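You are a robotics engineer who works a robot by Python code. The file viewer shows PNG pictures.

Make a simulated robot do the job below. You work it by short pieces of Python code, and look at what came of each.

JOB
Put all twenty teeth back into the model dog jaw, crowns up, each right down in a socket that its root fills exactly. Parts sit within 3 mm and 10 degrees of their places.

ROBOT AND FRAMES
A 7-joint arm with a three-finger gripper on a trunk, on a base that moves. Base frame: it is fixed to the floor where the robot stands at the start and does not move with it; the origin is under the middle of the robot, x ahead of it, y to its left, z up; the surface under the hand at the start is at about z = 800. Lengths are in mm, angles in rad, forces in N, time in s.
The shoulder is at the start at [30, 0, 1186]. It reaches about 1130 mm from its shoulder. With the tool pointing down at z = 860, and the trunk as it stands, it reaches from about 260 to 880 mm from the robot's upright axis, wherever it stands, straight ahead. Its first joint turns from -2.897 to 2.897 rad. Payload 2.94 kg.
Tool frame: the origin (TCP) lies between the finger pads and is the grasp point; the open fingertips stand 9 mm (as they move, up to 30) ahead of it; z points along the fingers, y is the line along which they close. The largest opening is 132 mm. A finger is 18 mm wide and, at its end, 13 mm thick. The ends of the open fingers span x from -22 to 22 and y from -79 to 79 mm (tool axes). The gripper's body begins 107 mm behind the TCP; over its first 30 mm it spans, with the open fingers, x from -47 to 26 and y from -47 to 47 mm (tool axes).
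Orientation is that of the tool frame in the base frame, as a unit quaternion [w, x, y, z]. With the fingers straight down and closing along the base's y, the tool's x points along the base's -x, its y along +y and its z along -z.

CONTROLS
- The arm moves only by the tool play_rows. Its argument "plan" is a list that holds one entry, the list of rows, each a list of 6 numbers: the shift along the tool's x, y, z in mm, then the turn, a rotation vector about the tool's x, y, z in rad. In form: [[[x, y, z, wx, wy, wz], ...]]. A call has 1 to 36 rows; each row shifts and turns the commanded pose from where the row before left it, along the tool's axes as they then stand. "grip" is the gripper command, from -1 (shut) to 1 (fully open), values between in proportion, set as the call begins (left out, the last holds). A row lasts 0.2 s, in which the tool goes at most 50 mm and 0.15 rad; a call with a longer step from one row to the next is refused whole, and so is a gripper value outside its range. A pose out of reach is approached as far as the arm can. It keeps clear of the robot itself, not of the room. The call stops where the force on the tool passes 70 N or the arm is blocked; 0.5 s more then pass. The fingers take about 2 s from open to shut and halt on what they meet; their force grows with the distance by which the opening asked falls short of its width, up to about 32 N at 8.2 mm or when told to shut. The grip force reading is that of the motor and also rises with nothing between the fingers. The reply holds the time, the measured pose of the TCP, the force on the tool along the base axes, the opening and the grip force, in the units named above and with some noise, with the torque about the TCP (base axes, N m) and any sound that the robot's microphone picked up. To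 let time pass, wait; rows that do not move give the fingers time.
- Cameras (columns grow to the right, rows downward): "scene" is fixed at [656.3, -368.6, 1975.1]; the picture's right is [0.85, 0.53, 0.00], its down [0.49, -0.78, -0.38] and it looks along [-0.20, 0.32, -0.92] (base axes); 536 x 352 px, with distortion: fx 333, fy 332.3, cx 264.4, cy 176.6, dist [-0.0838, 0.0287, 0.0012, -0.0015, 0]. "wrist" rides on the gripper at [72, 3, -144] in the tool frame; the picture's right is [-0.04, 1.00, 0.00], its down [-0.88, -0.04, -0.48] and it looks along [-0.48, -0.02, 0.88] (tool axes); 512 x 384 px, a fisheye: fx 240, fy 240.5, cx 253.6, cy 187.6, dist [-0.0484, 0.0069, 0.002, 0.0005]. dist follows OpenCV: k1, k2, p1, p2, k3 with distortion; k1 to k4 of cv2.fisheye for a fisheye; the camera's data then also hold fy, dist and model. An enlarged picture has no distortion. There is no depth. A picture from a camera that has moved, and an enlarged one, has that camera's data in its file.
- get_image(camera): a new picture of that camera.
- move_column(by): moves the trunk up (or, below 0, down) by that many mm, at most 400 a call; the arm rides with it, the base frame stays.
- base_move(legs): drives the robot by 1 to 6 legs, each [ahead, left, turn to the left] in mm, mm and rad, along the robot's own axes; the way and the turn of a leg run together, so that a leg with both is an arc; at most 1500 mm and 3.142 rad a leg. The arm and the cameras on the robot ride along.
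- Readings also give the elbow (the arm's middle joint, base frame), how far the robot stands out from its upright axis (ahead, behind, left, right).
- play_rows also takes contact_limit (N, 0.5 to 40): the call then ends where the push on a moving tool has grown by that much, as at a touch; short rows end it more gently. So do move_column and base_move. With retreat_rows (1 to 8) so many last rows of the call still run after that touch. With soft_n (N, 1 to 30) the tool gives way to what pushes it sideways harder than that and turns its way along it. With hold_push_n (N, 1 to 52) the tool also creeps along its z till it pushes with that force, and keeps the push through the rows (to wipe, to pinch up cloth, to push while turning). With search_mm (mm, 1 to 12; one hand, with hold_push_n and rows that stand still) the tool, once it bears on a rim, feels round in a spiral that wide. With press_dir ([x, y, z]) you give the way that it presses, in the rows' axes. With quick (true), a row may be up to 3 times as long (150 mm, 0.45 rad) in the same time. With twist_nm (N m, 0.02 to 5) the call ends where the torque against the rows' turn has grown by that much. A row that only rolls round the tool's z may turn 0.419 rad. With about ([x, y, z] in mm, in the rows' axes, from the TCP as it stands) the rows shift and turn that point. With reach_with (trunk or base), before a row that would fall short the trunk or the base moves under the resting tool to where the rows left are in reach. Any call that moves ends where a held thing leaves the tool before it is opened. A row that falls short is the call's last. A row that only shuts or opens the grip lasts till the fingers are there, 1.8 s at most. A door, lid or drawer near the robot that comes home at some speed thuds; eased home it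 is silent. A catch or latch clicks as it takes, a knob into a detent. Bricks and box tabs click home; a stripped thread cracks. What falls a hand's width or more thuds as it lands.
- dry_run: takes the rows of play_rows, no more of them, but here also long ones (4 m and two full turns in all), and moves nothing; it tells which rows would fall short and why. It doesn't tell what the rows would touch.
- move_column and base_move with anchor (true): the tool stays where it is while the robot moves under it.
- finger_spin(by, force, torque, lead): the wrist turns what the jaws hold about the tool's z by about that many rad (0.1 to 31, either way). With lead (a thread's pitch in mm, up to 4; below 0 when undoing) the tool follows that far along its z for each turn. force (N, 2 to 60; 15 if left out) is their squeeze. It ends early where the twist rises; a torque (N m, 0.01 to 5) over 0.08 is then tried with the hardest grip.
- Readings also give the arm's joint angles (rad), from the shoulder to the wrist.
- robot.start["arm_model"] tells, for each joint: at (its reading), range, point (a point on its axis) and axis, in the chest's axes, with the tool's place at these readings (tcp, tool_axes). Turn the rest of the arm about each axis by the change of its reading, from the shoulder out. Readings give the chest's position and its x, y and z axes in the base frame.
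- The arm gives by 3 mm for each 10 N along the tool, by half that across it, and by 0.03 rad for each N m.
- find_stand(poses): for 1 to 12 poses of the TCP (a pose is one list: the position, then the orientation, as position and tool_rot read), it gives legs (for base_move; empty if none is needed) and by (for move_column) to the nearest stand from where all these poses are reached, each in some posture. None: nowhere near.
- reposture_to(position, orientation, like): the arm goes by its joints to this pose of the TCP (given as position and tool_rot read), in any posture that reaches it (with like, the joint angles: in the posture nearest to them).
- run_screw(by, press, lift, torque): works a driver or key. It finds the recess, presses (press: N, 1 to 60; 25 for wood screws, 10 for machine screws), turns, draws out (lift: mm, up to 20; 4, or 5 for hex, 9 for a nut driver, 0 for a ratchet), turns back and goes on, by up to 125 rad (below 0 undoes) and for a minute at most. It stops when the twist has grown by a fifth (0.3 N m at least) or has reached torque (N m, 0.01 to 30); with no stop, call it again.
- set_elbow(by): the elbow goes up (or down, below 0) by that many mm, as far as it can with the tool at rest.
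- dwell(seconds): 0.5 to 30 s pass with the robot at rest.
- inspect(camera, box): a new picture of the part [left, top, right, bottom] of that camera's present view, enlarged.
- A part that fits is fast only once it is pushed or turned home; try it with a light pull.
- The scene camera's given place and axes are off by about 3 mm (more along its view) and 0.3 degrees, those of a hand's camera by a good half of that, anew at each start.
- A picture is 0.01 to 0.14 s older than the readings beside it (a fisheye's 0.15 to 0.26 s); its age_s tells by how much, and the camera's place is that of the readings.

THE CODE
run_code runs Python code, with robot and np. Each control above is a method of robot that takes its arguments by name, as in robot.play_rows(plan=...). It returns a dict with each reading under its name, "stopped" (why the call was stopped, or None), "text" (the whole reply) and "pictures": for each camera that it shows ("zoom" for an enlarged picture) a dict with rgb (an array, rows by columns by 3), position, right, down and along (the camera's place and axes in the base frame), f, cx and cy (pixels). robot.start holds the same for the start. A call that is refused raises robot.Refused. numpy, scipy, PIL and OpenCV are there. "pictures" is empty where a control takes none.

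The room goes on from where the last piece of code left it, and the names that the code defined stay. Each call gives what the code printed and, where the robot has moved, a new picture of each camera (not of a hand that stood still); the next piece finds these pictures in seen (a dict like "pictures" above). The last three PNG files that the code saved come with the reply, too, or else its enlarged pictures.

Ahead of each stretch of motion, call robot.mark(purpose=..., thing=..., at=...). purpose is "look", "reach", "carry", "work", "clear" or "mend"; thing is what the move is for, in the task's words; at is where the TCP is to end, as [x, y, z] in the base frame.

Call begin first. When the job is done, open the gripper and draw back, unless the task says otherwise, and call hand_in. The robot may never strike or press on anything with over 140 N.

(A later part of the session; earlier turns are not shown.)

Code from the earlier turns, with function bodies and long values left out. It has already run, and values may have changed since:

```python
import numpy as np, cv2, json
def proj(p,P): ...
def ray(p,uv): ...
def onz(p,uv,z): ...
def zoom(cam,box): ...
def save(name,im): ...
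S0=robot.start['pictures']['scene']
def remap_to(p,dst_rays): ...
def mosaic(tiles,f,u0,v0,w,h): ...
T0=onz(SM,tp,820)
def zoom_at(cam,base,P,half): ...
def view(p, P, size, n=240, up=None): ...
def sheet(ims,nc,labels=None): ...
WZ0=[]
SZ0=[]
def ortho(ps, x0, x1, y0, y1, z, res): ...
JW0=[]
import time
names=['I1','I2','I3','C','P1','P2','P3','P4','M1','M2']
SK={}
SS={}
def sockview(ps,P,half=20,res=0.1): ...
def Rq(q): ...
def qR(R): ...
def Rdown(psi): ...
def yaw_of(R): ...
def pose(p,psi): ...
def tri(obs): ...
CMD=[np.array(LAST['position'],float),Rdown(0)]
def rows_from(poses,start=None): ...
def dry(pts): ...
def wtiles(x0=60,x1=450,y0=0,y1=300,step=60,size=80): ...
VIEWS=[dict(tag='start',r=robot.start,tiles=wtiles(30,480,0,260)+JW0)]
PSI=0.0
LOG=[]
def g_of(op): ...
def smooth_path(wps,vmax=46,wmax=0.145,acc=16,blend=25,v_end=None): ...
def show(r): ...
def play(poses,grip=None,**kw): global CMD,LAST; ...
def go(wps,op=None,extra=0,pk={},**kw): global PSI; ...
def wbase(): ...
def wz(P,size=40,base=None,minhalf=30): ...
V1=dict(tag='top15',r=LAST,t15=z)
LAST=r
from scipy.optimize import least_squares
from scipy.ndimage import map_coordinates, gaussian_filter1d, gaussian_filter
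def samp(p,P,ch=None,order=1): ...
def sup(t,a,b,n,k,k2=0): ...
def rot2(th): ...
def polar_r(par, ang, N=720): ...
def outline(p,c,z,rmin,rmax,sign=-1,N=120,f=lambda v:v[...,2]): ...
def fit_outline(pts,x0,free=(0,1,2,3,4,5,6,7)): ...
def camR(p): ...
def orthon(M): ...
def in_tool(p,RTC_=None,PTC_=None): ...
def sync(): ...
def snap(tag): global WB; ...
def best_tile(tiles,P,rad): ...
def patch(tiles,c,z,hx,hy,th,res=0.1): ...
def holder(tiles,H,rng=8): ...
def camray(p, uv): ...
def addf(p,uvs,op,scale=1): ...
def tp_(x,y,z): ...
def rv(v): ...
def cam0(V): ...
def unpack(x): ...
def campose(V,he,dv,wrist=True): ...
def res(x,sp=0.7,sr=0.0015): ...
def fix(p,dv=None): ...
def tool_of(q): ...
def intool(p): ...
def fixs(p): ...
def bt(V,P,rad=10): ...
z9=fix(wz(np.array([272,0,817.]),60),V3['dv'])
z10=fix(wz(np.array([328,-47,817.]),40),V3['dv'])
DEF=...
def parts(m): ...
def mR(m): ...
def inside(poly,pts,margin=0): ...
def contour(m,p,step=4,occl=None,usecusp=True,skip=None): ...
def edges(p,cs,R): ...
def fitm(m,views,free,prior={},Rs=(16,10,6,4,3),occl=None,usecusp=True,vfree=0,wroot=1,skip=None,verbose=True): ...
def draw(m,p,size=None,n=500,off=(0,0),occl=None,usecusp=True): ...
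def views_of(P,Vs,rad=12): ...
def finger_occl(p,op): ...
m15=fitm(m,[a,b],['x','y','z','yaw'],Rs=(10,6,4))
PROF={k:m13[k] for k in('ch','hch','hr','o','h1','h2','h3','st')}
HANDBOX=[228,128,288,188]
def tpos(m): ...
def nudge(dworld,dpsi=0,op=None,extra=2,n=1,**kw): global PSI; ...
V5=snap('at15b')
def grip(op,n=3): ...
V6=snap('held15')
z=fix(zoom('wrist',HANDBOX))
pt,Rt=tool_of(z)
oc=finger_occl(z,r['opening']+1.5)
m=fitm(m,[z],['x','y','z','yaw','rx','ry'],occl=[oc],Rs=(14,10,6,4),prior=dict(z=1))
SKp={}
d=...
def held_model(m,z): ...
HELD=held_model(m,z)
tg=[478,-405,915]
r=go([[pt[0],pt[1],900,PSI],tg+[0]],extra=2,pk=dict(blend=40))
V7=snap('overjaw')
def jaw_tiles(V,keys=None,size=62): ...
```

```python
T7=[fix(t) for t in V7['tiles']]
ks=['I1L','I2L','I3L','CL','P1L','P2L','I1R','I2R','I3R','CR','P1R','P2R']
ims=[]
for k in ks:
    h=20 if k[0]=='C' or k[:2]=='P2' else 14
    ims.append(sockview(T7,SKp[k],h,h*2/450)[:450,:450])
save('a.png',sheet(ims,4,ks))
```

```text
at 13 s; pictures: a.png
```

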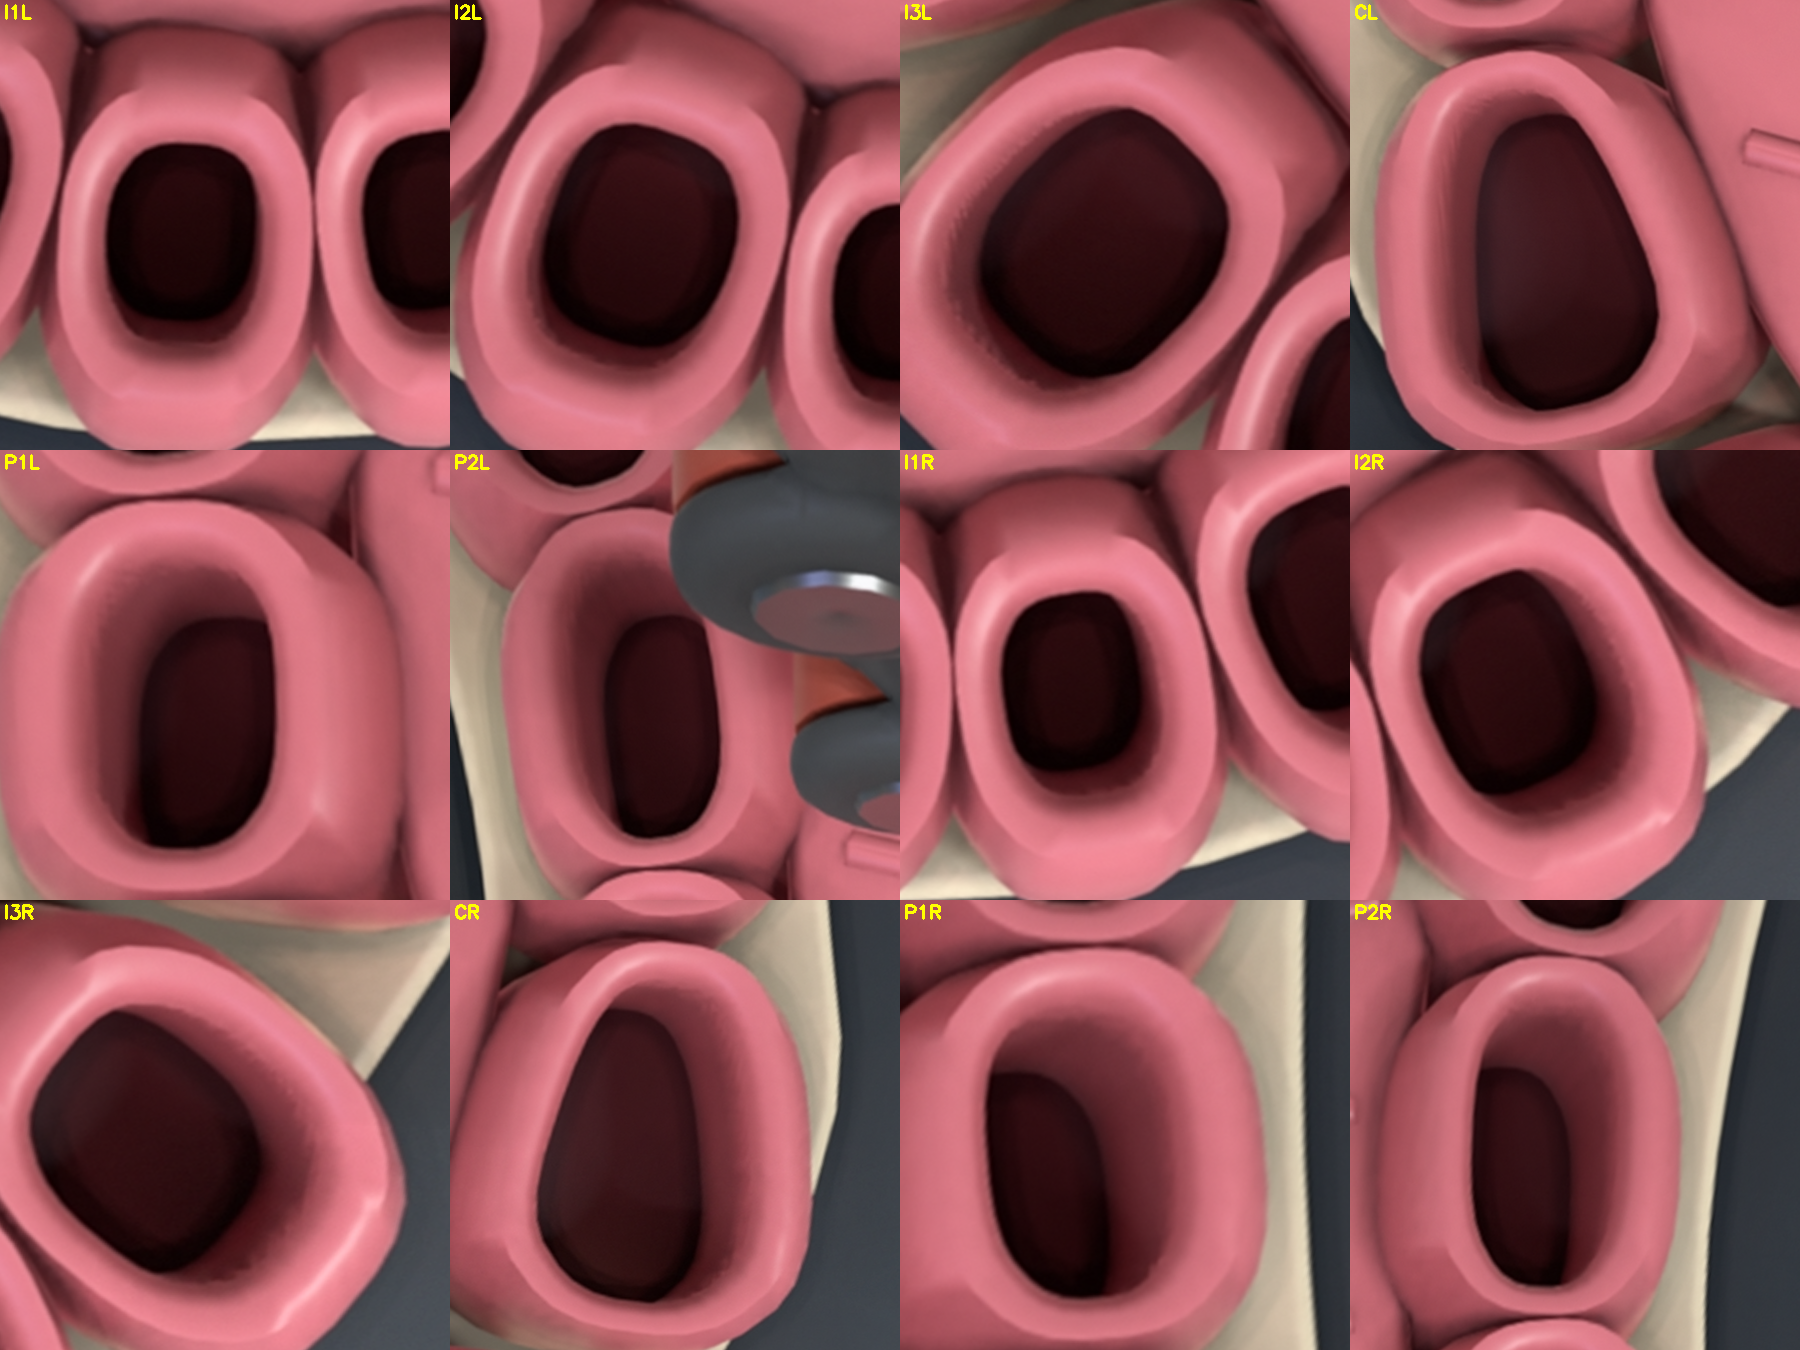

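```python
KEYS=[n+s for n in names for s in 'LR']
# type shapes: a (local x), b, n, k (width taper along x), k2 ; local x = long axis for incisors, front-to-back otherwise
JT=dict(I1=[6.5,5,2.5,0,0],I2=[7.5,6,2.5,0,0],I3=[9.5,7.7,2.5,0,0],C=[14,9,2.5,-.22,0],P1=[7.8,6.3,2.5,0,0],P2=[13,6.5,2.5,0,0],P3=[15.5,8,2.5,0,0],P4=[23,10.5,2.5,-.27,0],M1=[14.3,15,2.5,-.2,0],M2=[10,13,2.5,0,0])
JT={k:np.array(v,float) for k,v in JT.items()}
yw=dict(I1=-3,I2=-20,I3=-45,C=8,P1=0,P2=3,P3=17,P4=17,M1=-1,M2=-17)
JS={}
for n in names:
    for s_,sg in(('L',1),('R',-1)): JS[n+s_]=np.r_[SKp[n+s_][:2],np.radians(2.8+sg*yw[n])]
JG=np.array([835.,820.,1.2,0.0]) # rim z, floor z, rim rounding, floor offset
TS=np.linspace(0,2*np.pi,2000,endpoint=False)+1e-5
def ring_t(shape,step=.8):
    q=sup(TS,*shape); s=np.r_[0,np.cumsum(np.linalg.norm(np.diff(q,axis=0),axis=1))]
    return np.interp(np.arange(0,s[-1],step),s,TS)
def ring(S,shape,t):
    q=sup(t,*shape); d=sup(t+2e-3,*shape)-sup(t-2e-3,*shape); d/=np.linalg.norm(d,axis=1,keepdims=True)
    R=rot2(S[2]); return q@R.T+S[:2],np.c_[d[:,1],-d[:,0]]@R.T
def sock_pts(S,shape,G,t,kind,o):
    q,nn=ring(S,shape,t)
    al=np.arctan2(((o[:2]-q)*nn).sum(1),o[2]-G[0]); a=np.clip(al,0,None)
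    off=np.where(kind==0,G[2]*(1-np.cos(a)),G[3]); z=np.where(kind==0,G[0]-G[2]+G[2]*np.sin(a),G[1])
    return np.c_[q+nn*off[:,None],z],nn,al
def withdv(p,dv):
    q=dict(p); R=rv(dv[3:])@camR(p); q.update(position=p['position']+dv[:3],right=R[:,0],down=R[:,1],along=R[:,2]); return q
def sock_obs(tl,k,S,shape,G,R,floor=True):
    """edge observations of one socket: t, kind, world ray through the edge, weight"""
    rad=max(shape[:2])*.8; p=best_tile(tl,np.r_[S[:2],G[0]-3],rad)
    if p is None: return None
    o=p['position']; t=ring_t(shape); t=np.r_[t,t]; kind=np.repeat([0,1],len(t)//2)
    P,nn,al=sock_pts(S,shape,G,t,kind,o); uv=proj(p,P); rim=uv[kind==0]
    ok=np.where(kind==0,al>0.06,(al<-0.02)&inside(rim,uv,-3)&floor)
    if ok.sum()<4: return None
    t,kind,P,nn=t[ok],kind[ok],P[ok],nn[ok]
    s=np.arange(-R-.8,R+.8,.04); Q=P[:,None]+s[None,:,None]*np.c_[nn,np.zeros(len(nn))][:,None]
    c=samp(p,Q); u=proj(p,Q); h,w=p['rgb'].shape[:2]
    res_=np.linalg.norm(P[0]-o)/p['f']
    v=np.sqrt(c[...,0]+3); g=gaussian_filter1d(v,max(.12,res_*.8)/.04,axis=1,order=1)/.04
    sc_=g*np.exp(-.5*(s/R)**2); sc_[:,np.abs(s)>R]=-1; j=sc_.argmax(1); ii=np.arange(len(j))
    for _ in range(6):
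        up=g[ii,np.minimum(j+1,len(s)-1)]>g[ii,j]; dn=g[ii,np.maximum(j-1,0)]>g[ii,j]; j=j+up-(dn&~up)
    co=c[ii,np.minimum(j+14,len(s)-1)]; ci=c[ii,np.maximum(j-14,0)]
    pink=lambda c:(c[:,0]>1.35*c[:,1])&(c[:,2]>.88*c[:,1])&(c[:,2]<1.9*c[:,1]+6)
    good=pink(co)&(pink(ci)|(ci.max(1)<22))&(g[ii,j]*max(.2,res_)>0.12)&(u.min((1,2))>1)&(u[...,0].max(1)<w-2)&(u[...,1].max(1)<h-2)
    if good.sum()<6: return None
    d=Q[ii,j]-o; d/=np.linalg.norm(d,axis=1,keepdims=True)
    return dict(k=k,t=t[good],kind=kind[good],d=d[good]@camR(p),w=np.minimum(1,.25/res_)*np.where(kind[good]==0,1,.7),p=p)
def sock_res(ob,S,shape,G,o,R):
    P,nn,_=sock_pts(S,shape,G,ob['t'],ob['kind'],o); d=ob['d']@R.T
    X=o+d*((P[:,2]-o[2])/d[:,2])[:,None]
    return ((X-P)[:,:2]*nn).sum(1)*ob['w']
JV=[dict(tag='start',tl=[fix(t,VIEWS[0]['dv']) for t in JW0],dv=np.zeros(6),sp=.3,sr=.0005),
    dict(tag='scene',tl=[fixs(SS[k][0]) for k in KEYS],dv=np.zeros(6),sp=1.5,sr=.0015),
    dict(tag='V7',tl=T7,dv=np.zeros(6),sp=.7,sr=.0005)]
from scipy.sparse import lil_matrix
def jaw_ba(R,free_shape=True,freeG=True,sym=0.1):
    global JG
    obs=[]
    for vi,V in enumerate(JV):
        tl=[withdv(t,V['dv']) for t in V['tl']]
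        for k in KEYS:
            if k in V.get('full',()): continue
            ob=sock_obs(tl,k,JS[k],JT[k[:-1]],JG,R)
            if ob is not None: obs.append((vi,ob))
    ax0=np.r_[(JS['P2L'][1]+JS['P2R'][1])/2,np.radians(2.8)]
    x0=np.r_[np.ravel([JS[k] for k in KEYS]),np.ravel([JT[n] for n in names]),JG,np.ravel([V['dv'] for V in JV]),ax0]
    sc_=np.r_[np.tile([1,1,.1],20),np.tile([1,1,1,.1,.1],10),1,1,1,1,np.tile([1,1,1,.002,.002,.002],len(JV)),1,.01]
    def un(y):
        x=x0+y*sc_; return x[:60].reshape(20,3),x[60:110].reshape(10,5),x[110:114],x[114:-2].reshape(-1,6),x[-2:]
    cs=max(.06,R/8)
    def res(y,raw=False):
        S,T,G,D,ax=un(y); out=[]
        cp=[(V['tl'][0]['position']+D[i,:3],rv(D[i,3:])@camR(V['tl'][0])) for i,V in enumerate(JV)]
        for vi,ob in obs:
            i=KEYS.index(ob['k']); out.append(sock_res(ob,S[i],T[i//2],G,*cp[vi]))
        if raw: return out
        e=np.concatenate(out); e=np.sign(e)*np.sqrt(np.log1p((e/cs)**2))*cs/.15
        pr=[np.r_[D[i,:3]/V['sp'],D[i,3:]/V['sr']] for i,V in enumerate(JV)]
        q=(S[:,:2]-[500,ax[0]])@rot2(ax[1])
        sy=np.r_[(q[0::2,0]-q[1::2,0])/sym,(q[0::2,1]+q[1::2,1])/sym,(S[0::2,2]+S[1::2,2]-2*ax[1])/(sym*.05)]
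        return np.r_[e,np.concatenate(pr),sy,y[60:110]*(.5 if free_shape else 100),y[110:114]*(np.array([.2,.2,2,2]) if freeG else 100),y[:60]*.05]
    s=least_squares(res,np.zeros(len(x0)),max_nfev=6)
    S,T,G,D,ax=un(s.x)
    for i,k in enumerate(KEYS): JS[k]=S[i]
    for i,n in enumerate(names): JT[n]=T[i]
    JG=G
    for V,d in zip(JV,D): V['dv']=d
    e=res(s.x,True)
    print('R',R,'G',G.round(2),'axis',ax[0].round(2),np.degrees(ax[1]).round(2),[(V['tag'],V['dv'][:3].round(2).tolist(),round(float(np.median(np.abs(np.concatenate([a for a,(v,_) in zip(e,obs) if v==i])))),3)) for i,V in enumerate(JV)])
    return obs
t=time.time()
jaw_ba(2.5,False,True); jaw_ba(1.5); obs=jaw_ba(.8); print(time.time()-t)
for n in names: print(n,JT[n].round(3),[np.r_[JS[n+s][:2],np.degrees(JS[n+s][2])].round(2).tolist() for s in'LR'])
```

```text
R 2.5 G [ 8.3675e+02  8.2160e+02  5.3000e-01 -1.2000e-01] axis -407.94 2.76 [('start', [-0.05, -0.03, 0.14], 0.063), ('scene', [-2.0, 2.1, -4.91], 0.079), ('V7', [0.75, -0.35, 0.25], 0.163)]
R 1.5 G [8.3614e+02 8.2080e+02 1.1800e+00 1.3000e-01] axis -408.35 2.76 [('start', [-0.14, 0.17, 0.24], 0.037), ('scene', [-0.11, 0.07, -3.57], 0.034), ('V7', [0.79, -0.93, -0.52], 0.033)]
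R 0.8 G [8.3626e+02 8.2084e+02 1.3000e+00 1.2000e-01] axis -408.48 2.77 [('start', [-0.14, 0.18, 0.2], 0.034), ('scene', [-0.22, 0.27, -3.11], 0.033), ('V7', [0.83, -1.02, -0.43], 0.033)]
56.09997034072876
I1 [6.277e+00 4.864e+00 2.535e+00 1.000e-03 9.000e-03] [[386.76, -405.89, -4.07], [387.54, -421.97, 9.63]]
I2 [ 7.493e+00  6.073e+00  2.553e+00 -6.000e-03  2.000e-03] [[390.38, -388.54, -20.04], [392.82, -438.87, 25.57]]
I3 [ 8.908e+00  7.450e+00  2.555e+00 -6.000e-03 -2.000e-03] [[402.07, -370.58, -45.0], [406.18, -455.58, 50.56]]
C [ 1.4275e+01  8.8150e+00  2.5480e+00 -2.6100e-01  4.0000e-03] [[433.5, -355.47, 12.94], [438.97, -467.7, -7.32]]
P1 [9.039e+00 5.904e+00 2.548e+00 2.000e-03 1.000e-03] [[464.75, -351.2, 0.65], [470.48, -468.9, 4.88]]
P2 [ 1.2736e+01  6.5250e+00  2.5470e+00  8.0000e-03 -2.0000e-03] [[492.9, -348.86, 7.68], [498.68, -468.5, -2.15]]
P3 [1.5758e+01 7.7690e+00 2.5070e+00 1.1000e-02 2.0000e-03] [[526.64, -340.3, 19.76], [533.11, -473.78, -14.36]]
P4 [ 2.3519e+01  1.0128e+01  2.4640e+00 -2.6300e-01 -2.0000e-03] [[569.18, -323.59, 22.94], [577.1, -486.34, -17.36]]
M1 [ 1.4397e+01  1.4928e+01  2.5060e+00 -2.5900e-01  9.0000e-03] [[614.85, -313.13, -1.88], [623.55, -492.37, 7.42]]
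M2 [9.2200e+00 1.2455e+01 2.6580e+00 1.0000e-02 6.0000e-03] [[647.09, -317.08, -15.55], [655.23, -485.27, 21.09]]
at 13 s; pictures: none, as the robot has not moved
```

```python
FULL=set()
def locate(V,keys=None,R0=2.5,verbose=True):
    keys=[k for k in (keys or KEYS) if k not in FULL]
    tl0=[fix(t) for t in V['tiles']]; dv=np.zeros(6); o0,R0_=tl0[0]['position'],camR(tl0[0])
    for R in (R0,1.2,.6,.5):
        tl=[withdv(t,dv) for t in tl0]
        obs=[ob for ob in(sock_obs(tl,k,JS[k],JT[k[:-1]],JG,R) for k in keys) if ob is not None]
        cs=max(.05,R/8); sc_=np.array([1,1,1,.001,.001,.001])
        def res(y,raw=False):
            d=y*sc_; e=np.concatenate([sock_res(ob,JS[ob['k']],JT[ob['k'][:-1]],JG,o0+d[:3],rv(d[3:])@R0_) for ob in obs])
            if raw: return e
            return np.r_[np.sign(e)*np.sqrt(np.log1p((e/cs)**2))*cs/.2,y[:3]/1.,y[3:]/.5]
        s=least_squares(res,dv/sc_); dv=s.x*sc_
    e=res(s.x,True); V['dv']=dv
    if verbose: print('located',dv[:3].round(2),np.degrees(dv[3:]).round(2),'med %.3f'%np.median(np.abs(e)),'inl',int((np.abs(e)<.12).sum()),'/',len(e),[ob['k'] for ob in obs])
    return dv
def world_model(H,pt,Rt):
    m=dict(H['m']); t=pt+Rt@H['t']; R=Rt@H['R']
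    zax=R[:,2]; ax=np.cross([0,0,1],zax); R0=rv(ax).T@R
    m.update(x=t[0],y=t[1],z=t[2],rx=ax[0],ry=ax[1],yaw=np.arctan2(R0[1,0],R0[0,0])); return m
def wrap(a,p=2*np.pi): return (a+p/2)%p-p/2
pt,Rt=tool_of(withdv(T7[0],JV[2]['dv'])); print(pt)
CMD[0]=pt.copy()
k='I2R'; mw=world_model(HELD,pt,Rt); psi=PSI+wrap(JS[k][2]-mw['yaw'],np.pi)
tg=np.r_[JS[k][:2],JG[0]+6]-Rdown(psi)@HELD['t']; print(tg,np.degrees(psi))
robot.mark(purpose='carry',thing='second incisor tooth',at=(tg-[0,0,21]).tolist())
r=go([list(tg+[0,0,8])+[psi],list(tg)+[psi]],extra=2,pk=dict(acc=12))
def hover_check(k,tag,near=7,free=('x','y','z','yaw','rx','ry'),box=None,zprior=.3):
    global HELD
    V=snap(tag); z0=zoom('wrist',box or HANDBOX); V['hand']=z0
    ks=sorted([q for q in KEYS if q not in FULL],key=lambda q:np.linalg.norm(JS[q][:2]-JS[k][:2]))
    V['tiles']=[z0]; jaw_tiles(V,ks[:near])
    dv=locate(V); z=fix(z0,dv); pt,Rt=tool_of(z); oc=finger_occl(z,LAST['opening'])
    m=fitm(world_model(HELD,pt,Rt),[z],list(free),occl=[oc],Rs=(8,5,3),prior=dict(z=zprior,rx=.02,ry=.02))
    HELD=held_model(m,z)
    per=2*np.pi if abs(JT[k[:-1]][3])>.1 else np.pi
    d=JS[k][:2]-tpos(m)[:2]; dy=wrap(JS[k][2]-m['yaw'],per)
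    print('tcp',pt.round(2),'in hand',HELD['t'].round(2),'to go',d.round(2),'dyaw %.2f'%np.degrees(dy),'above rim %.2f'%(m['z']-JG[0]))
    im=draw(m,z,size=512,n=900,occl=oc)
    uv=np.vstack([proj(z,a) for a in parts(m)]); c=(uv.min(0)+uv.max(0))/2
    for q in ks[:3]:
        P,_=ring(JS[q],JT[q[:-1]],ring_t(JT[q[:-1]],.5))
        for u in proj(z,np.c_[P,np.full(len(P),JG[0]-.8)]): cv2.circle(im,tuple(np.round((u-c)*900/512+450).astype(int).tolist()),1,(0,255,255),-1)
    save('a.png',im); CMD[0]=pt.copy()
    return V,m,d,dy
for k_ in KEYS: SKp[k_]=np.r_[JS[k_][:2],JG[0]]
V8,m,d,dy=hover_check('I2R','hovI2R',near=10)
```

```text
[ 478.53040294 -403.34478768  917.93880782]
[ 392.44219504 -438.9466666   888.724437  ] 25.34791777725386
{'t': 15.1, 'stopped': None, 'position': [393.5, -436.1, 888.0], 'wrist_force': [0.2, -0.2, 0.3], 'opening': 13.5, 'grasp_force': 15.1} yaw 25.18 tilt [-0.14  0.09] q7 -1.319 []
cam in tool [  73.15    2.7  -143.68]
10 tiles
located [-0.41  1.28 -0.45] [ 0.01  0.01 -0.02] med 0.060 inl 271 / 316 ['I2L', 'I2R', 'I3L', 'I3R', 'CR', 'P1R', 'P2R', 'P3R']
{'x': 392.33, 'y': -435.85, 'z': 841.14, 'yaw': 25.51, 'rx': 0.04, 'ry': 1.08} err 0.45 n 124
tcp [ 392.33 -436.23  887.45] in hand [-0.29  0.16 46.31] to go [ 0.49 -3.02] dyaw 0.05 above rim 4.88
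at 15 s; pictures: scene, wrist, a.png
```

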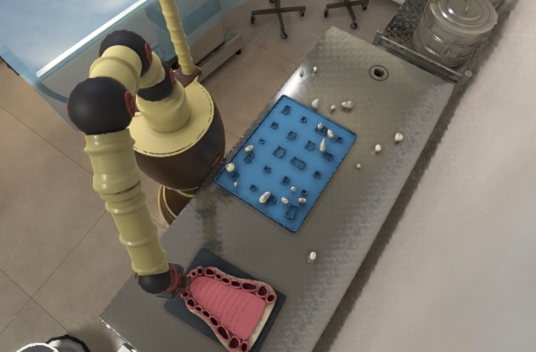

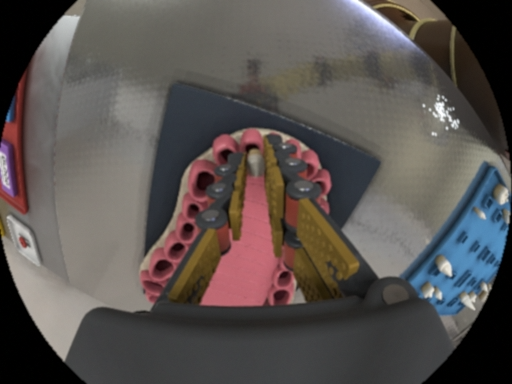

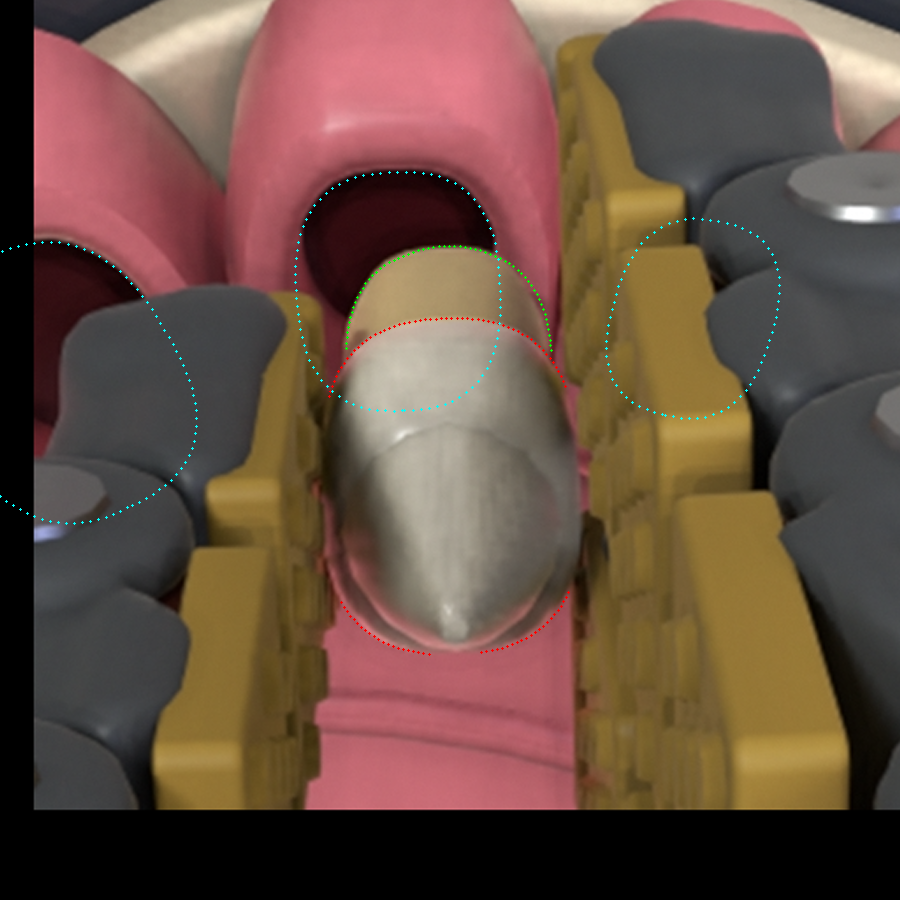

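```python
r=nudge([d[0],d[1],-3.3],n=2)
V9,m,d,dy=hover_check('I2R','hovI2Rb',near=10)
print(r['joint angles'],LOG[-2][2]['joint angles'])
```

```text
{'t': 16.0, 'stopped': None, 'position': [393.6, -441.4, 883.3], 'wrist_force': [0.3, -0.3, -0.8], 'opening': 13.5, 'grasp_force': 15.1} yaw 25.18 tilt [-0.16  0.2 ] q7 -1.321 []
cam in tool [  71.29    2.58 -144.71]
10 tiles
located [-1.11  2.   -0.76] [ 0.01  0.01 -0.01] med 0.059 inl 231 / 283 ['I1L', 'I2L', 'I2R', 'I3L', 'I3R', 'CL', 'CR', 'P1R', 'P2R', 'P3R']
{'x': 393.4, 'y': -440.29, 'z': 837.03, 'yaw': 25.88, 'rx': -0.37, 'ry': 0.88} err 0.51 n 123
tcp [ 393.37 -440.53  883.35] in hand [-0.31  0.   46.32] to go [-0.58  1.42] dyaw -0.31 above rim 0.77
[0.883, 0.447, 0.538, 1.576, 0.0, 0.581, -1.321] [0.88, 0.433, 0.539, 1.588, 0.0, 0.581, -1.319]
at 16 s; pictures: scene, wrist, a.png
```

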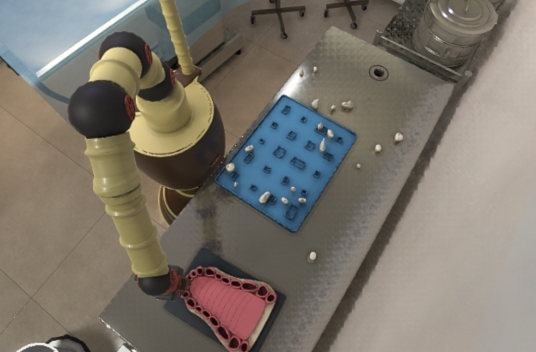

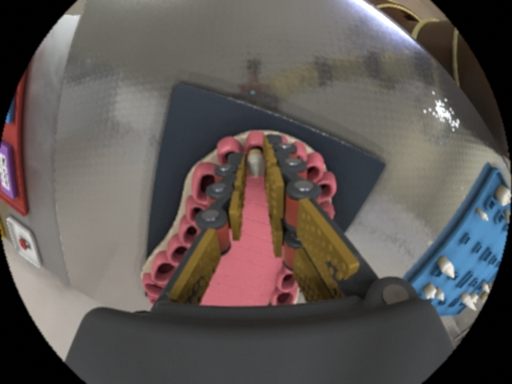

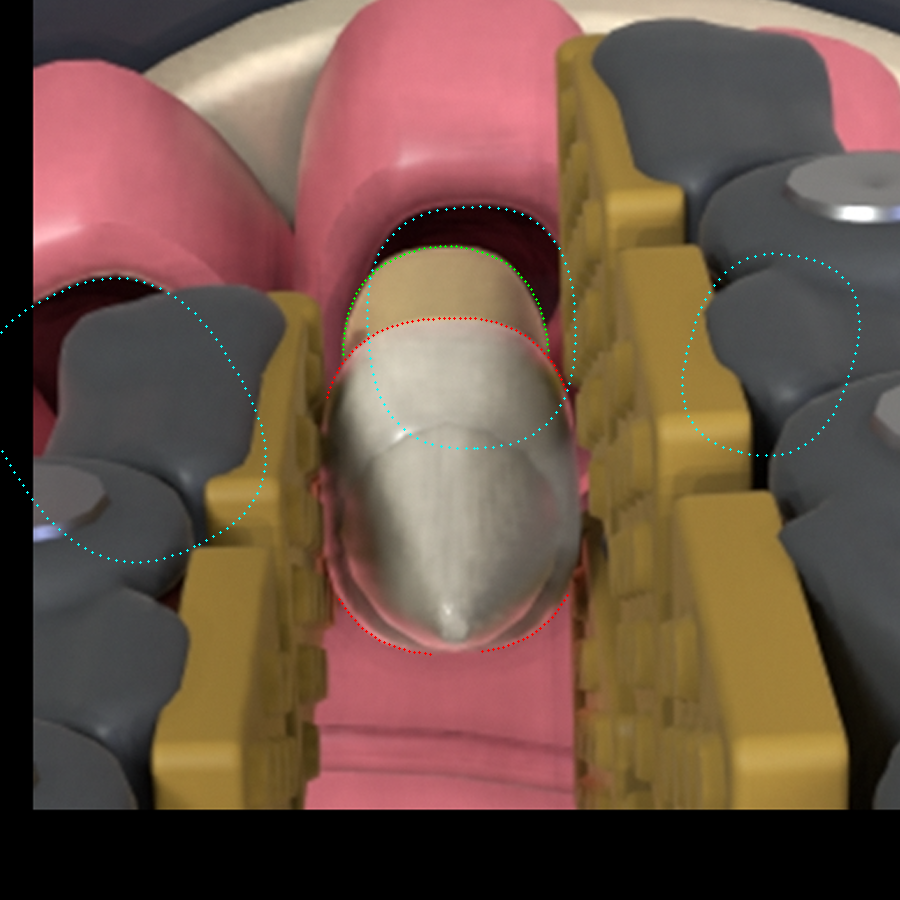

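```python
r=robot.dwell(seconds=0.6); LAST=r; show(r)
V10,m,d,dy=hover_check('I2R','hovI2Rc',near=10)
print(r['joint angles'])
```

```text
{'t': 16.6, 'stopped': None, 'position': [393.6, -441.4, 883.2], 'wrist_force': [-0.6, 0.2, -0.2], 'opening': 13.5, 'grasp_force': 15.2} yaw 25.18 tilt [-0.16  0.2 ] q7 -1.323 []
cam in tool [  71.29    2.58 -144.71]
10 tiles
located [-1.08  2.29 -0.47] [ 0.01  0.   -0.01] med 0.057 inl 236 / 284 ['I1L', 'I2L', 'I2R', 'I3L', 'I3R', 'CR', 'P1R', 'P2R', 'P3R']
{'x': 393.43, 'y': -439.99, 'z': 837.23, 'yaw': 25.92, 'rx': -0.4, 'ry': 0.91} err 0.46 n 124
tcp [ 393.41 -440.21  883.55] in hand [-2.900e-01 -1.000e-02  4.632e+01] to go [-0.61  1.12] dyaw -0.36 above rim 0.97
[0.883, 0.447, 0.538, 1.574, 0.0, 0.581, -1.323]
at 17 s; pictures: scene, wrist, a.png
```

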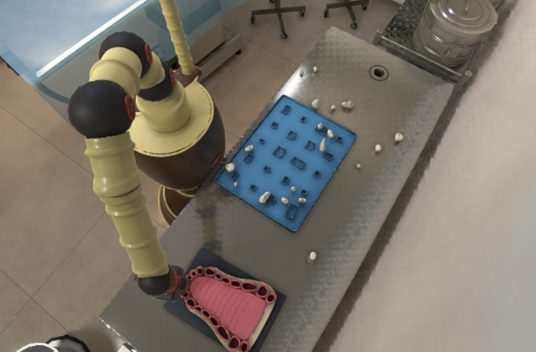

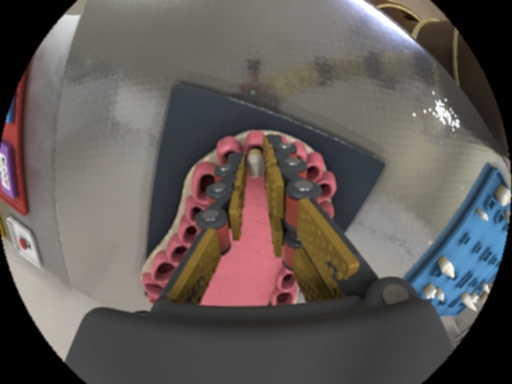

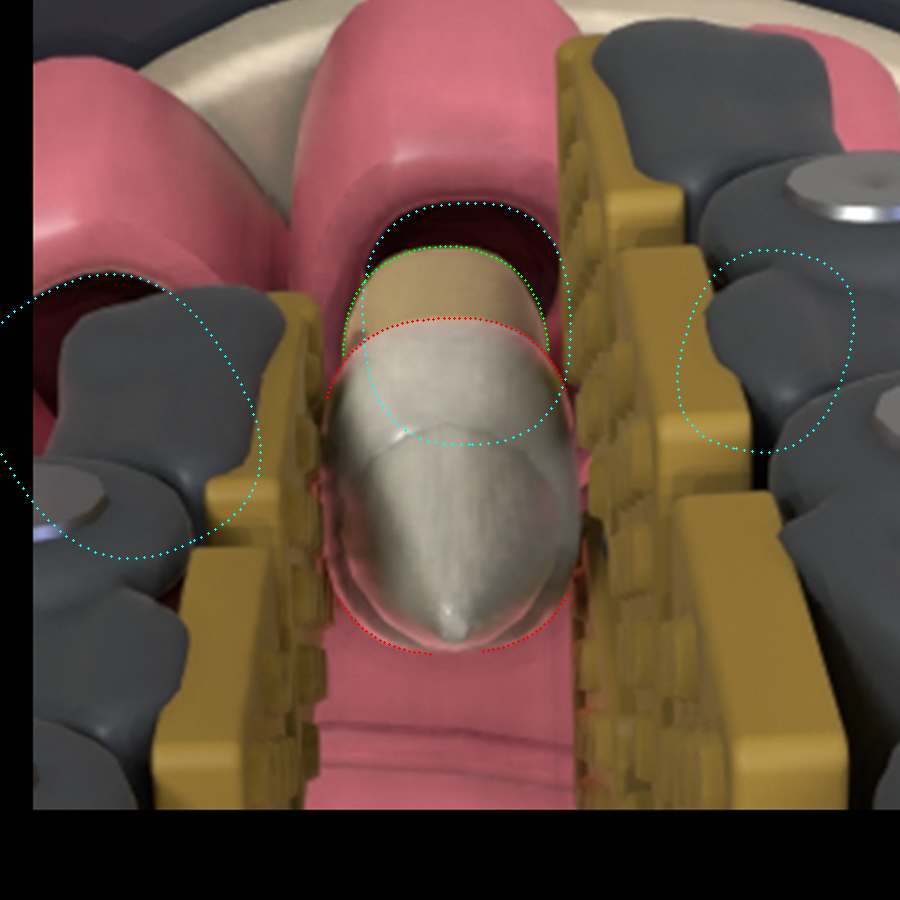

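```python
def insert(d,depth,dy=0,limit=6,**kw):
    global PSI
    p0=CMD[0].copy(); PSI+=dy; R=Rdown(PSI); p1=p0+np.r_[d,0]
    h=depth-15.4
    zs=[min(h,2)*.3 if h<2 else h-1.2]; 
    while zs[-1]<depth-.01: zs.append(min(depth,zs[-1]+(2 if len(zs)<4 else 3)))
    poses=[(p1-[0,0,z_],R) for z_ in zs]; poses+=[poses[-1]]*2
    return play(poses,contact_limit=limit,**kw)
r=insert(d*.9,17.0,dy); print(r['text'])
V11,m,d,dy=hover_check('I2R','inI2R',near=10,zprior=1)
```

```text
{'t': 18.8, 'stopped': None, 'position': [392.9, -439.6, 866.5], 'wrist_force': [2.4, 2.4, 2.2], 'opening': 13.5, 'grasp_force': 14.8} yaw 25.18 tilt [-0.05  0.22] q7 -1.33 []
t: 18.8
position: [392.9, -439.6, 866.5]
tool_rot: [0.0, -0.218, 0.976, 0.002]
wrist_force: [2.4, 2.4, 2.2]
mean force: [1.37, 2.52, 0.93]
ft_torque: [0.11, -0.09, -0.03]
opening: 13.5
grasp_force: 14.8
joint angles: [0.885, 0.471, 0.55, 1.564, 0.005, 0.555, -1.33]
elbow: [228.3, -242.3, 1466.2]
joints allow a turn about the tool's z of: [4.189, -1.571]
trunk travel left (down, up): [-250.0, 290.0]
robot x, y, heading: [-1.2, 0.2, 0.0]
stands out: [458.0, 270.0, 270.0, 508.0]
chest position: [4.2, -2.7, 1186.7]
chest axes: [[1.0, 0.0001, -0.0036], [-0.0001, 1.0, 0.0023], [0.0036, -0.0023, 1.0]]
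cam in tool [  72.35    2.7  -143.75]
10 tiles
located [-0.07  1.51 -0.02] [ 0.02  0.02 -0.03] med 0.067 inl 187 / 232 ['I2L', 'I3L', 'I3R', 'CR', 'P1R', 'P2R', 'P3R']
{'x': 393.16, 'y': -438.95, 'z': 819.76, 'yaw': 23.92, 'rx': -0.02, 'ry': 0.68} err 0.27 n 124
tcp [ 392.83 -439.38  866.43] in hand [-5.100e-01  2.000e-02  4.667e+01] to go [-0.33  0.08] dyaw 1.65 above rim -16.50
at 19 s; pictures: scene, wrist, a.png
```

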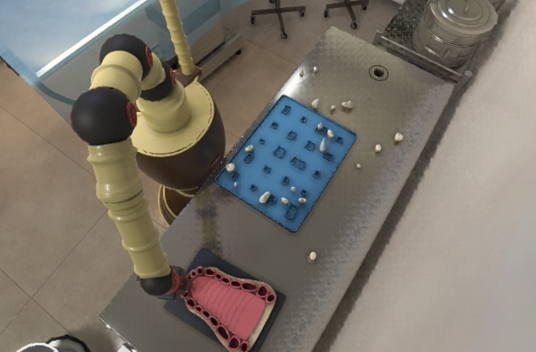

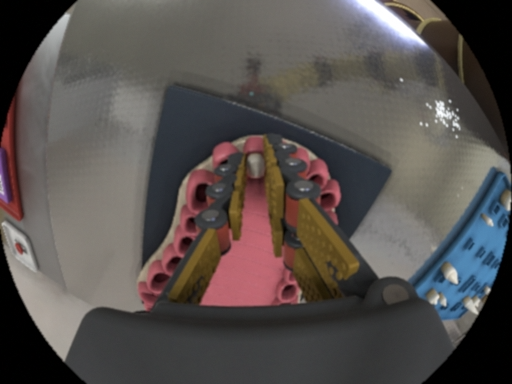

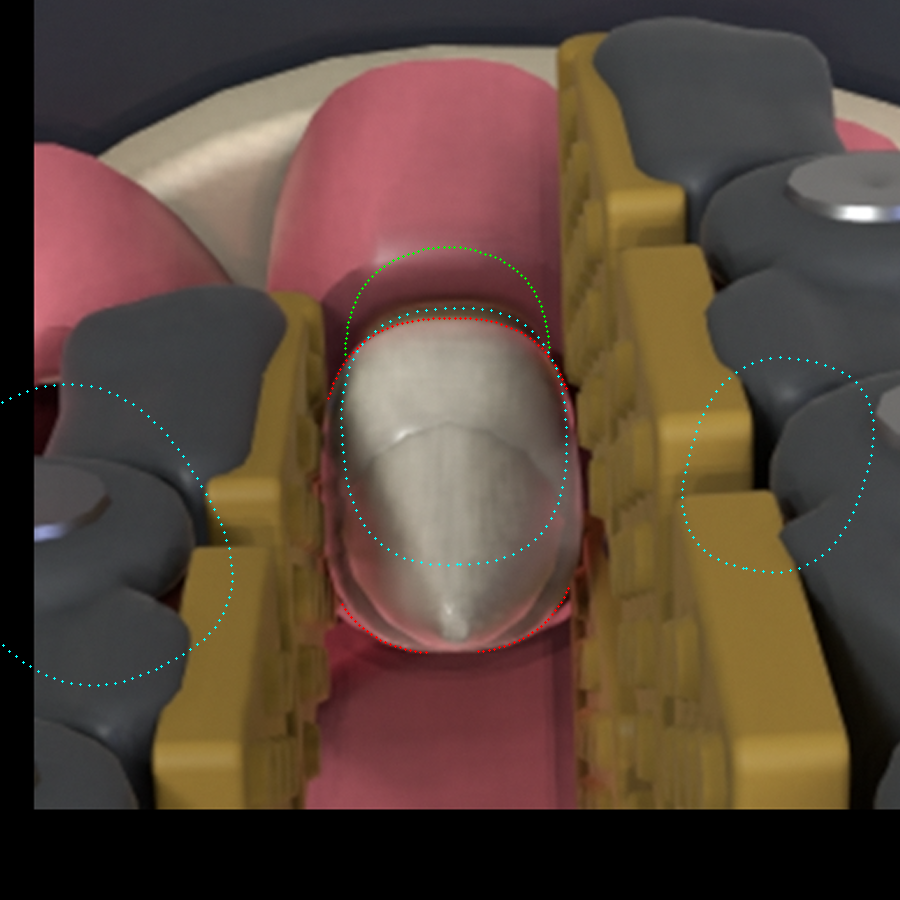

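```python
CUSP=dict(I1=dict(ca=5.3,cb=4.2,ht=36),I2=dict(ca=6.3,cb=5.8,ht=38.8),I3=dict(ca=8,cb=7,ht=50),C=dict(ca=12,cb=8,ht=78,tx=8),P1=dict(ca=5,cb=4.5,ht=34),P2=dict(ca=6.5,cb=5,ht=36),P3=dict(ca=8,cb=6.3,ht=39),P4=dict(ca=12.5,cb=9.5,ht=50,cx=-6),M1=dict(ca=1,cb=1,ht=27),M2=dict(ca=1,cb=1,ht=27))
def tmodel(n,x,y,z,yaw):
    s=JT[n]; m=dict(DEF); m.update(PROF); m.update(CUSP[n]); m.update(a=s[0]-.25,b=s[1]-.25,n=2.52,k=-.26 if s[3]<-.1 else 0,x=x,y=y,z=z,yaw=np.radians(yaw),type=n); return m
ZT,ZY=798.3,802.1
guess={0:('I3',ZT,100),1:('P1',ZT,120),2:('C',ZT,160),3:('P1',ZT,80),4:('P4',ZT,195),5:('I3',ZY,80),6:('P3',ZY,140),7:('C',ZY,110),8:('P3',ZY,62),9:('M1',ZY,-25),10:('I1',ZY,96),11:('P4',ZY,88),12:('P2',ZY,172),13:('I2',ZY,-11.6),14:('P2',ZY,20),16:('M2',ZT,15),17:('I1',ZT,50),18:('M2',ZT,25),19:('M1',ZT,20)}
TM={}; TV={}
for i,(n,zb_,yw_) in guess.items():
    sv=fixs(SZ0[i]); d=(T0[i]-S0['position'])@orthon(camR(S0)); d=camR(sv)@d; P=sv['position']+d*(zb_+20-sv['position'][2])/d[2]
    vs=[sv]
    if i in(2,3,4,5,6,7,10,11,12,13,14,16): vs.append(fix(WZ0[i],VIEWS[0]['dv']))
    if i==9: vs.append(z9)
    if i==10: vs.append(z10)
    if i in(12,13,11): vs+=views_of(P,[V1],14)
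    TV[i]=vs; print(i,n,end=' ')
    m=tmodel(n,P[0],P[1],zb_,yw_)
    m=fitm(m,vs,['x','y'],Rs=(14,8),usecusp=n[0]!='M',verbose=False)
    TM[i]=fitm(m,vs,['x','y','yaw']+([] if n[0]=='M' else ['ht','ca','cb'])+(['tx','cx'] if n in('C','P4','I3') else []),Rs=(8,5,3,2),usecusp=n[0]!='M',prior=dict(yaw=1,ht=20,tx=10),vfree=1.5)
save('a.png',sheet([draw(TM[i],TV[i][0],n=360,off=TM[i]['_off'][0]) for i in TM],5,list(TM)))
ids=[i for i in TM if len(TV[i])>1]
save('b.png',sheet([draw(TM[i],TV[i][1],n=360,off=TM[i]['_off'][1]) for i in ids],5,ids))
```

```text
0 I3 {'x': 276.38, 'y': 542.1, 'yaw': 79.27, 'ht': 49.11, 'ca': 5.76, 'cb': 6.52, 'tx': -0.75, 'cx': -3.52} err 0.80 n 34
1 P1 {'x': 316.12, 'y': 590.61, 'yaw': 124.13, 'ht': 34.0, 'ca': 5.0, 'cb': 4.5} err 0.41 n 28
2 C {'x': 405.39, 'y': 423.32, 'yaw': 172.83, 'ht': 69.92, 'ca': 13.06, 'cb': 8.29, 'tx': -9.05, 'cx': 0.11} err 0.52 n 112
3 P1 {'x': 475.89, 'y': 452.49, 'yaw': 70.02, 'ht': 34.0, 'ca': 5.0, 'cb': 4.5} err 0.29 n 73
4 P4 {'x': 520.68, 'y': 497.49, 'yaw': 208.11, 'ht': 48.92, 'ca': 13.92, 'cb': 9.76, 'tx': 2.74, 'cx': -6.81} err 0.44 n 155
5 I3 {'x': 473.17, 'y': 341.07, 'yaw': 39.46, 'ht': 46.31, 'ca': 8.85, 'cb': 7.84, 'tx': -0.05, 'cx': -0.01} err 0.51 n 100
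6 P3 {'x': 524.21, 'y': 333.37, 'yaw': 143.43, 'ht': 39.89, 'ca': 9.05, 'cb': 6.55} err 0.29 n 148
7 C {'x': 525.79, 'y': 261.22, 'yaw': 127.59, 'ht': 75.01, 'ca': 13.06, 'cb': 9.61, 'tx': 12.1, 'cx': -0.38} err 0.27 n 218
8 P3 {'x': 287.38, 'y': 105.35, 'yaw': 63.02, 'ht': 39.0, 'ca': 8.0, 'cb': 6.3} err 0.15 n 51
9 M1 {'x': 271.37, 'y': -0.66, 'yaw': -30.29} err 0.59 n 242
10 I1 {'x': 327.47, 'y': -46.22, 'yaw': 95.55, 'ht': 35.86, 'ca': 5.28, 'cb': 4.35} err 0.33 n 223
11 P4 {'x': 445.47, 'y': -32.58, 'yaw': 82.8, 'ht': 50.0, 'ca': 12.5, 'cb': 9.5, 'tx': -0.0, 'cx': -6.0} err 0.58 n 400
12 P2 {'x': 513.51, 'y': -5.01, 'yaw': 172.9, 'ht': 36.0, 'ca': 6.5, 'cb': 5.0} err 0.20 n 151
13 I2 {'x': 517.27, 'y': 49.98, 'yaw': -11.36, 'ht': 38.91, 'ca': 6.36, 'cb': 5.69} err 0.18 n 204
14 P2 {'x': 566.77, 'y': 29.38, 'yaw': 24.0, 'ht': 36.0, 'ca': 6.5, 'cb': 5.0} err 0.25 n 157
16 M2 {'x': 698.18, 'y': -124.41, 'yaw': 18.12} err 0.39 n 163
17 I1 {'x': 682.68, 'y': 267.71, 'yaw': 7.58, 'ht': 36.0, 'ca': 5.3, 'cb': 4.2} err 0.41 n 22
18 M2 {'x': 714.39, 'y': 379.23, 'yaw': 33.28} err 0.27 n 48
19 M1 {'x': 766.31, 'y': 469.83, 'yaw': 14.13} err 0.38 n 63
at 19 s; pictures: a.png, b.png
```

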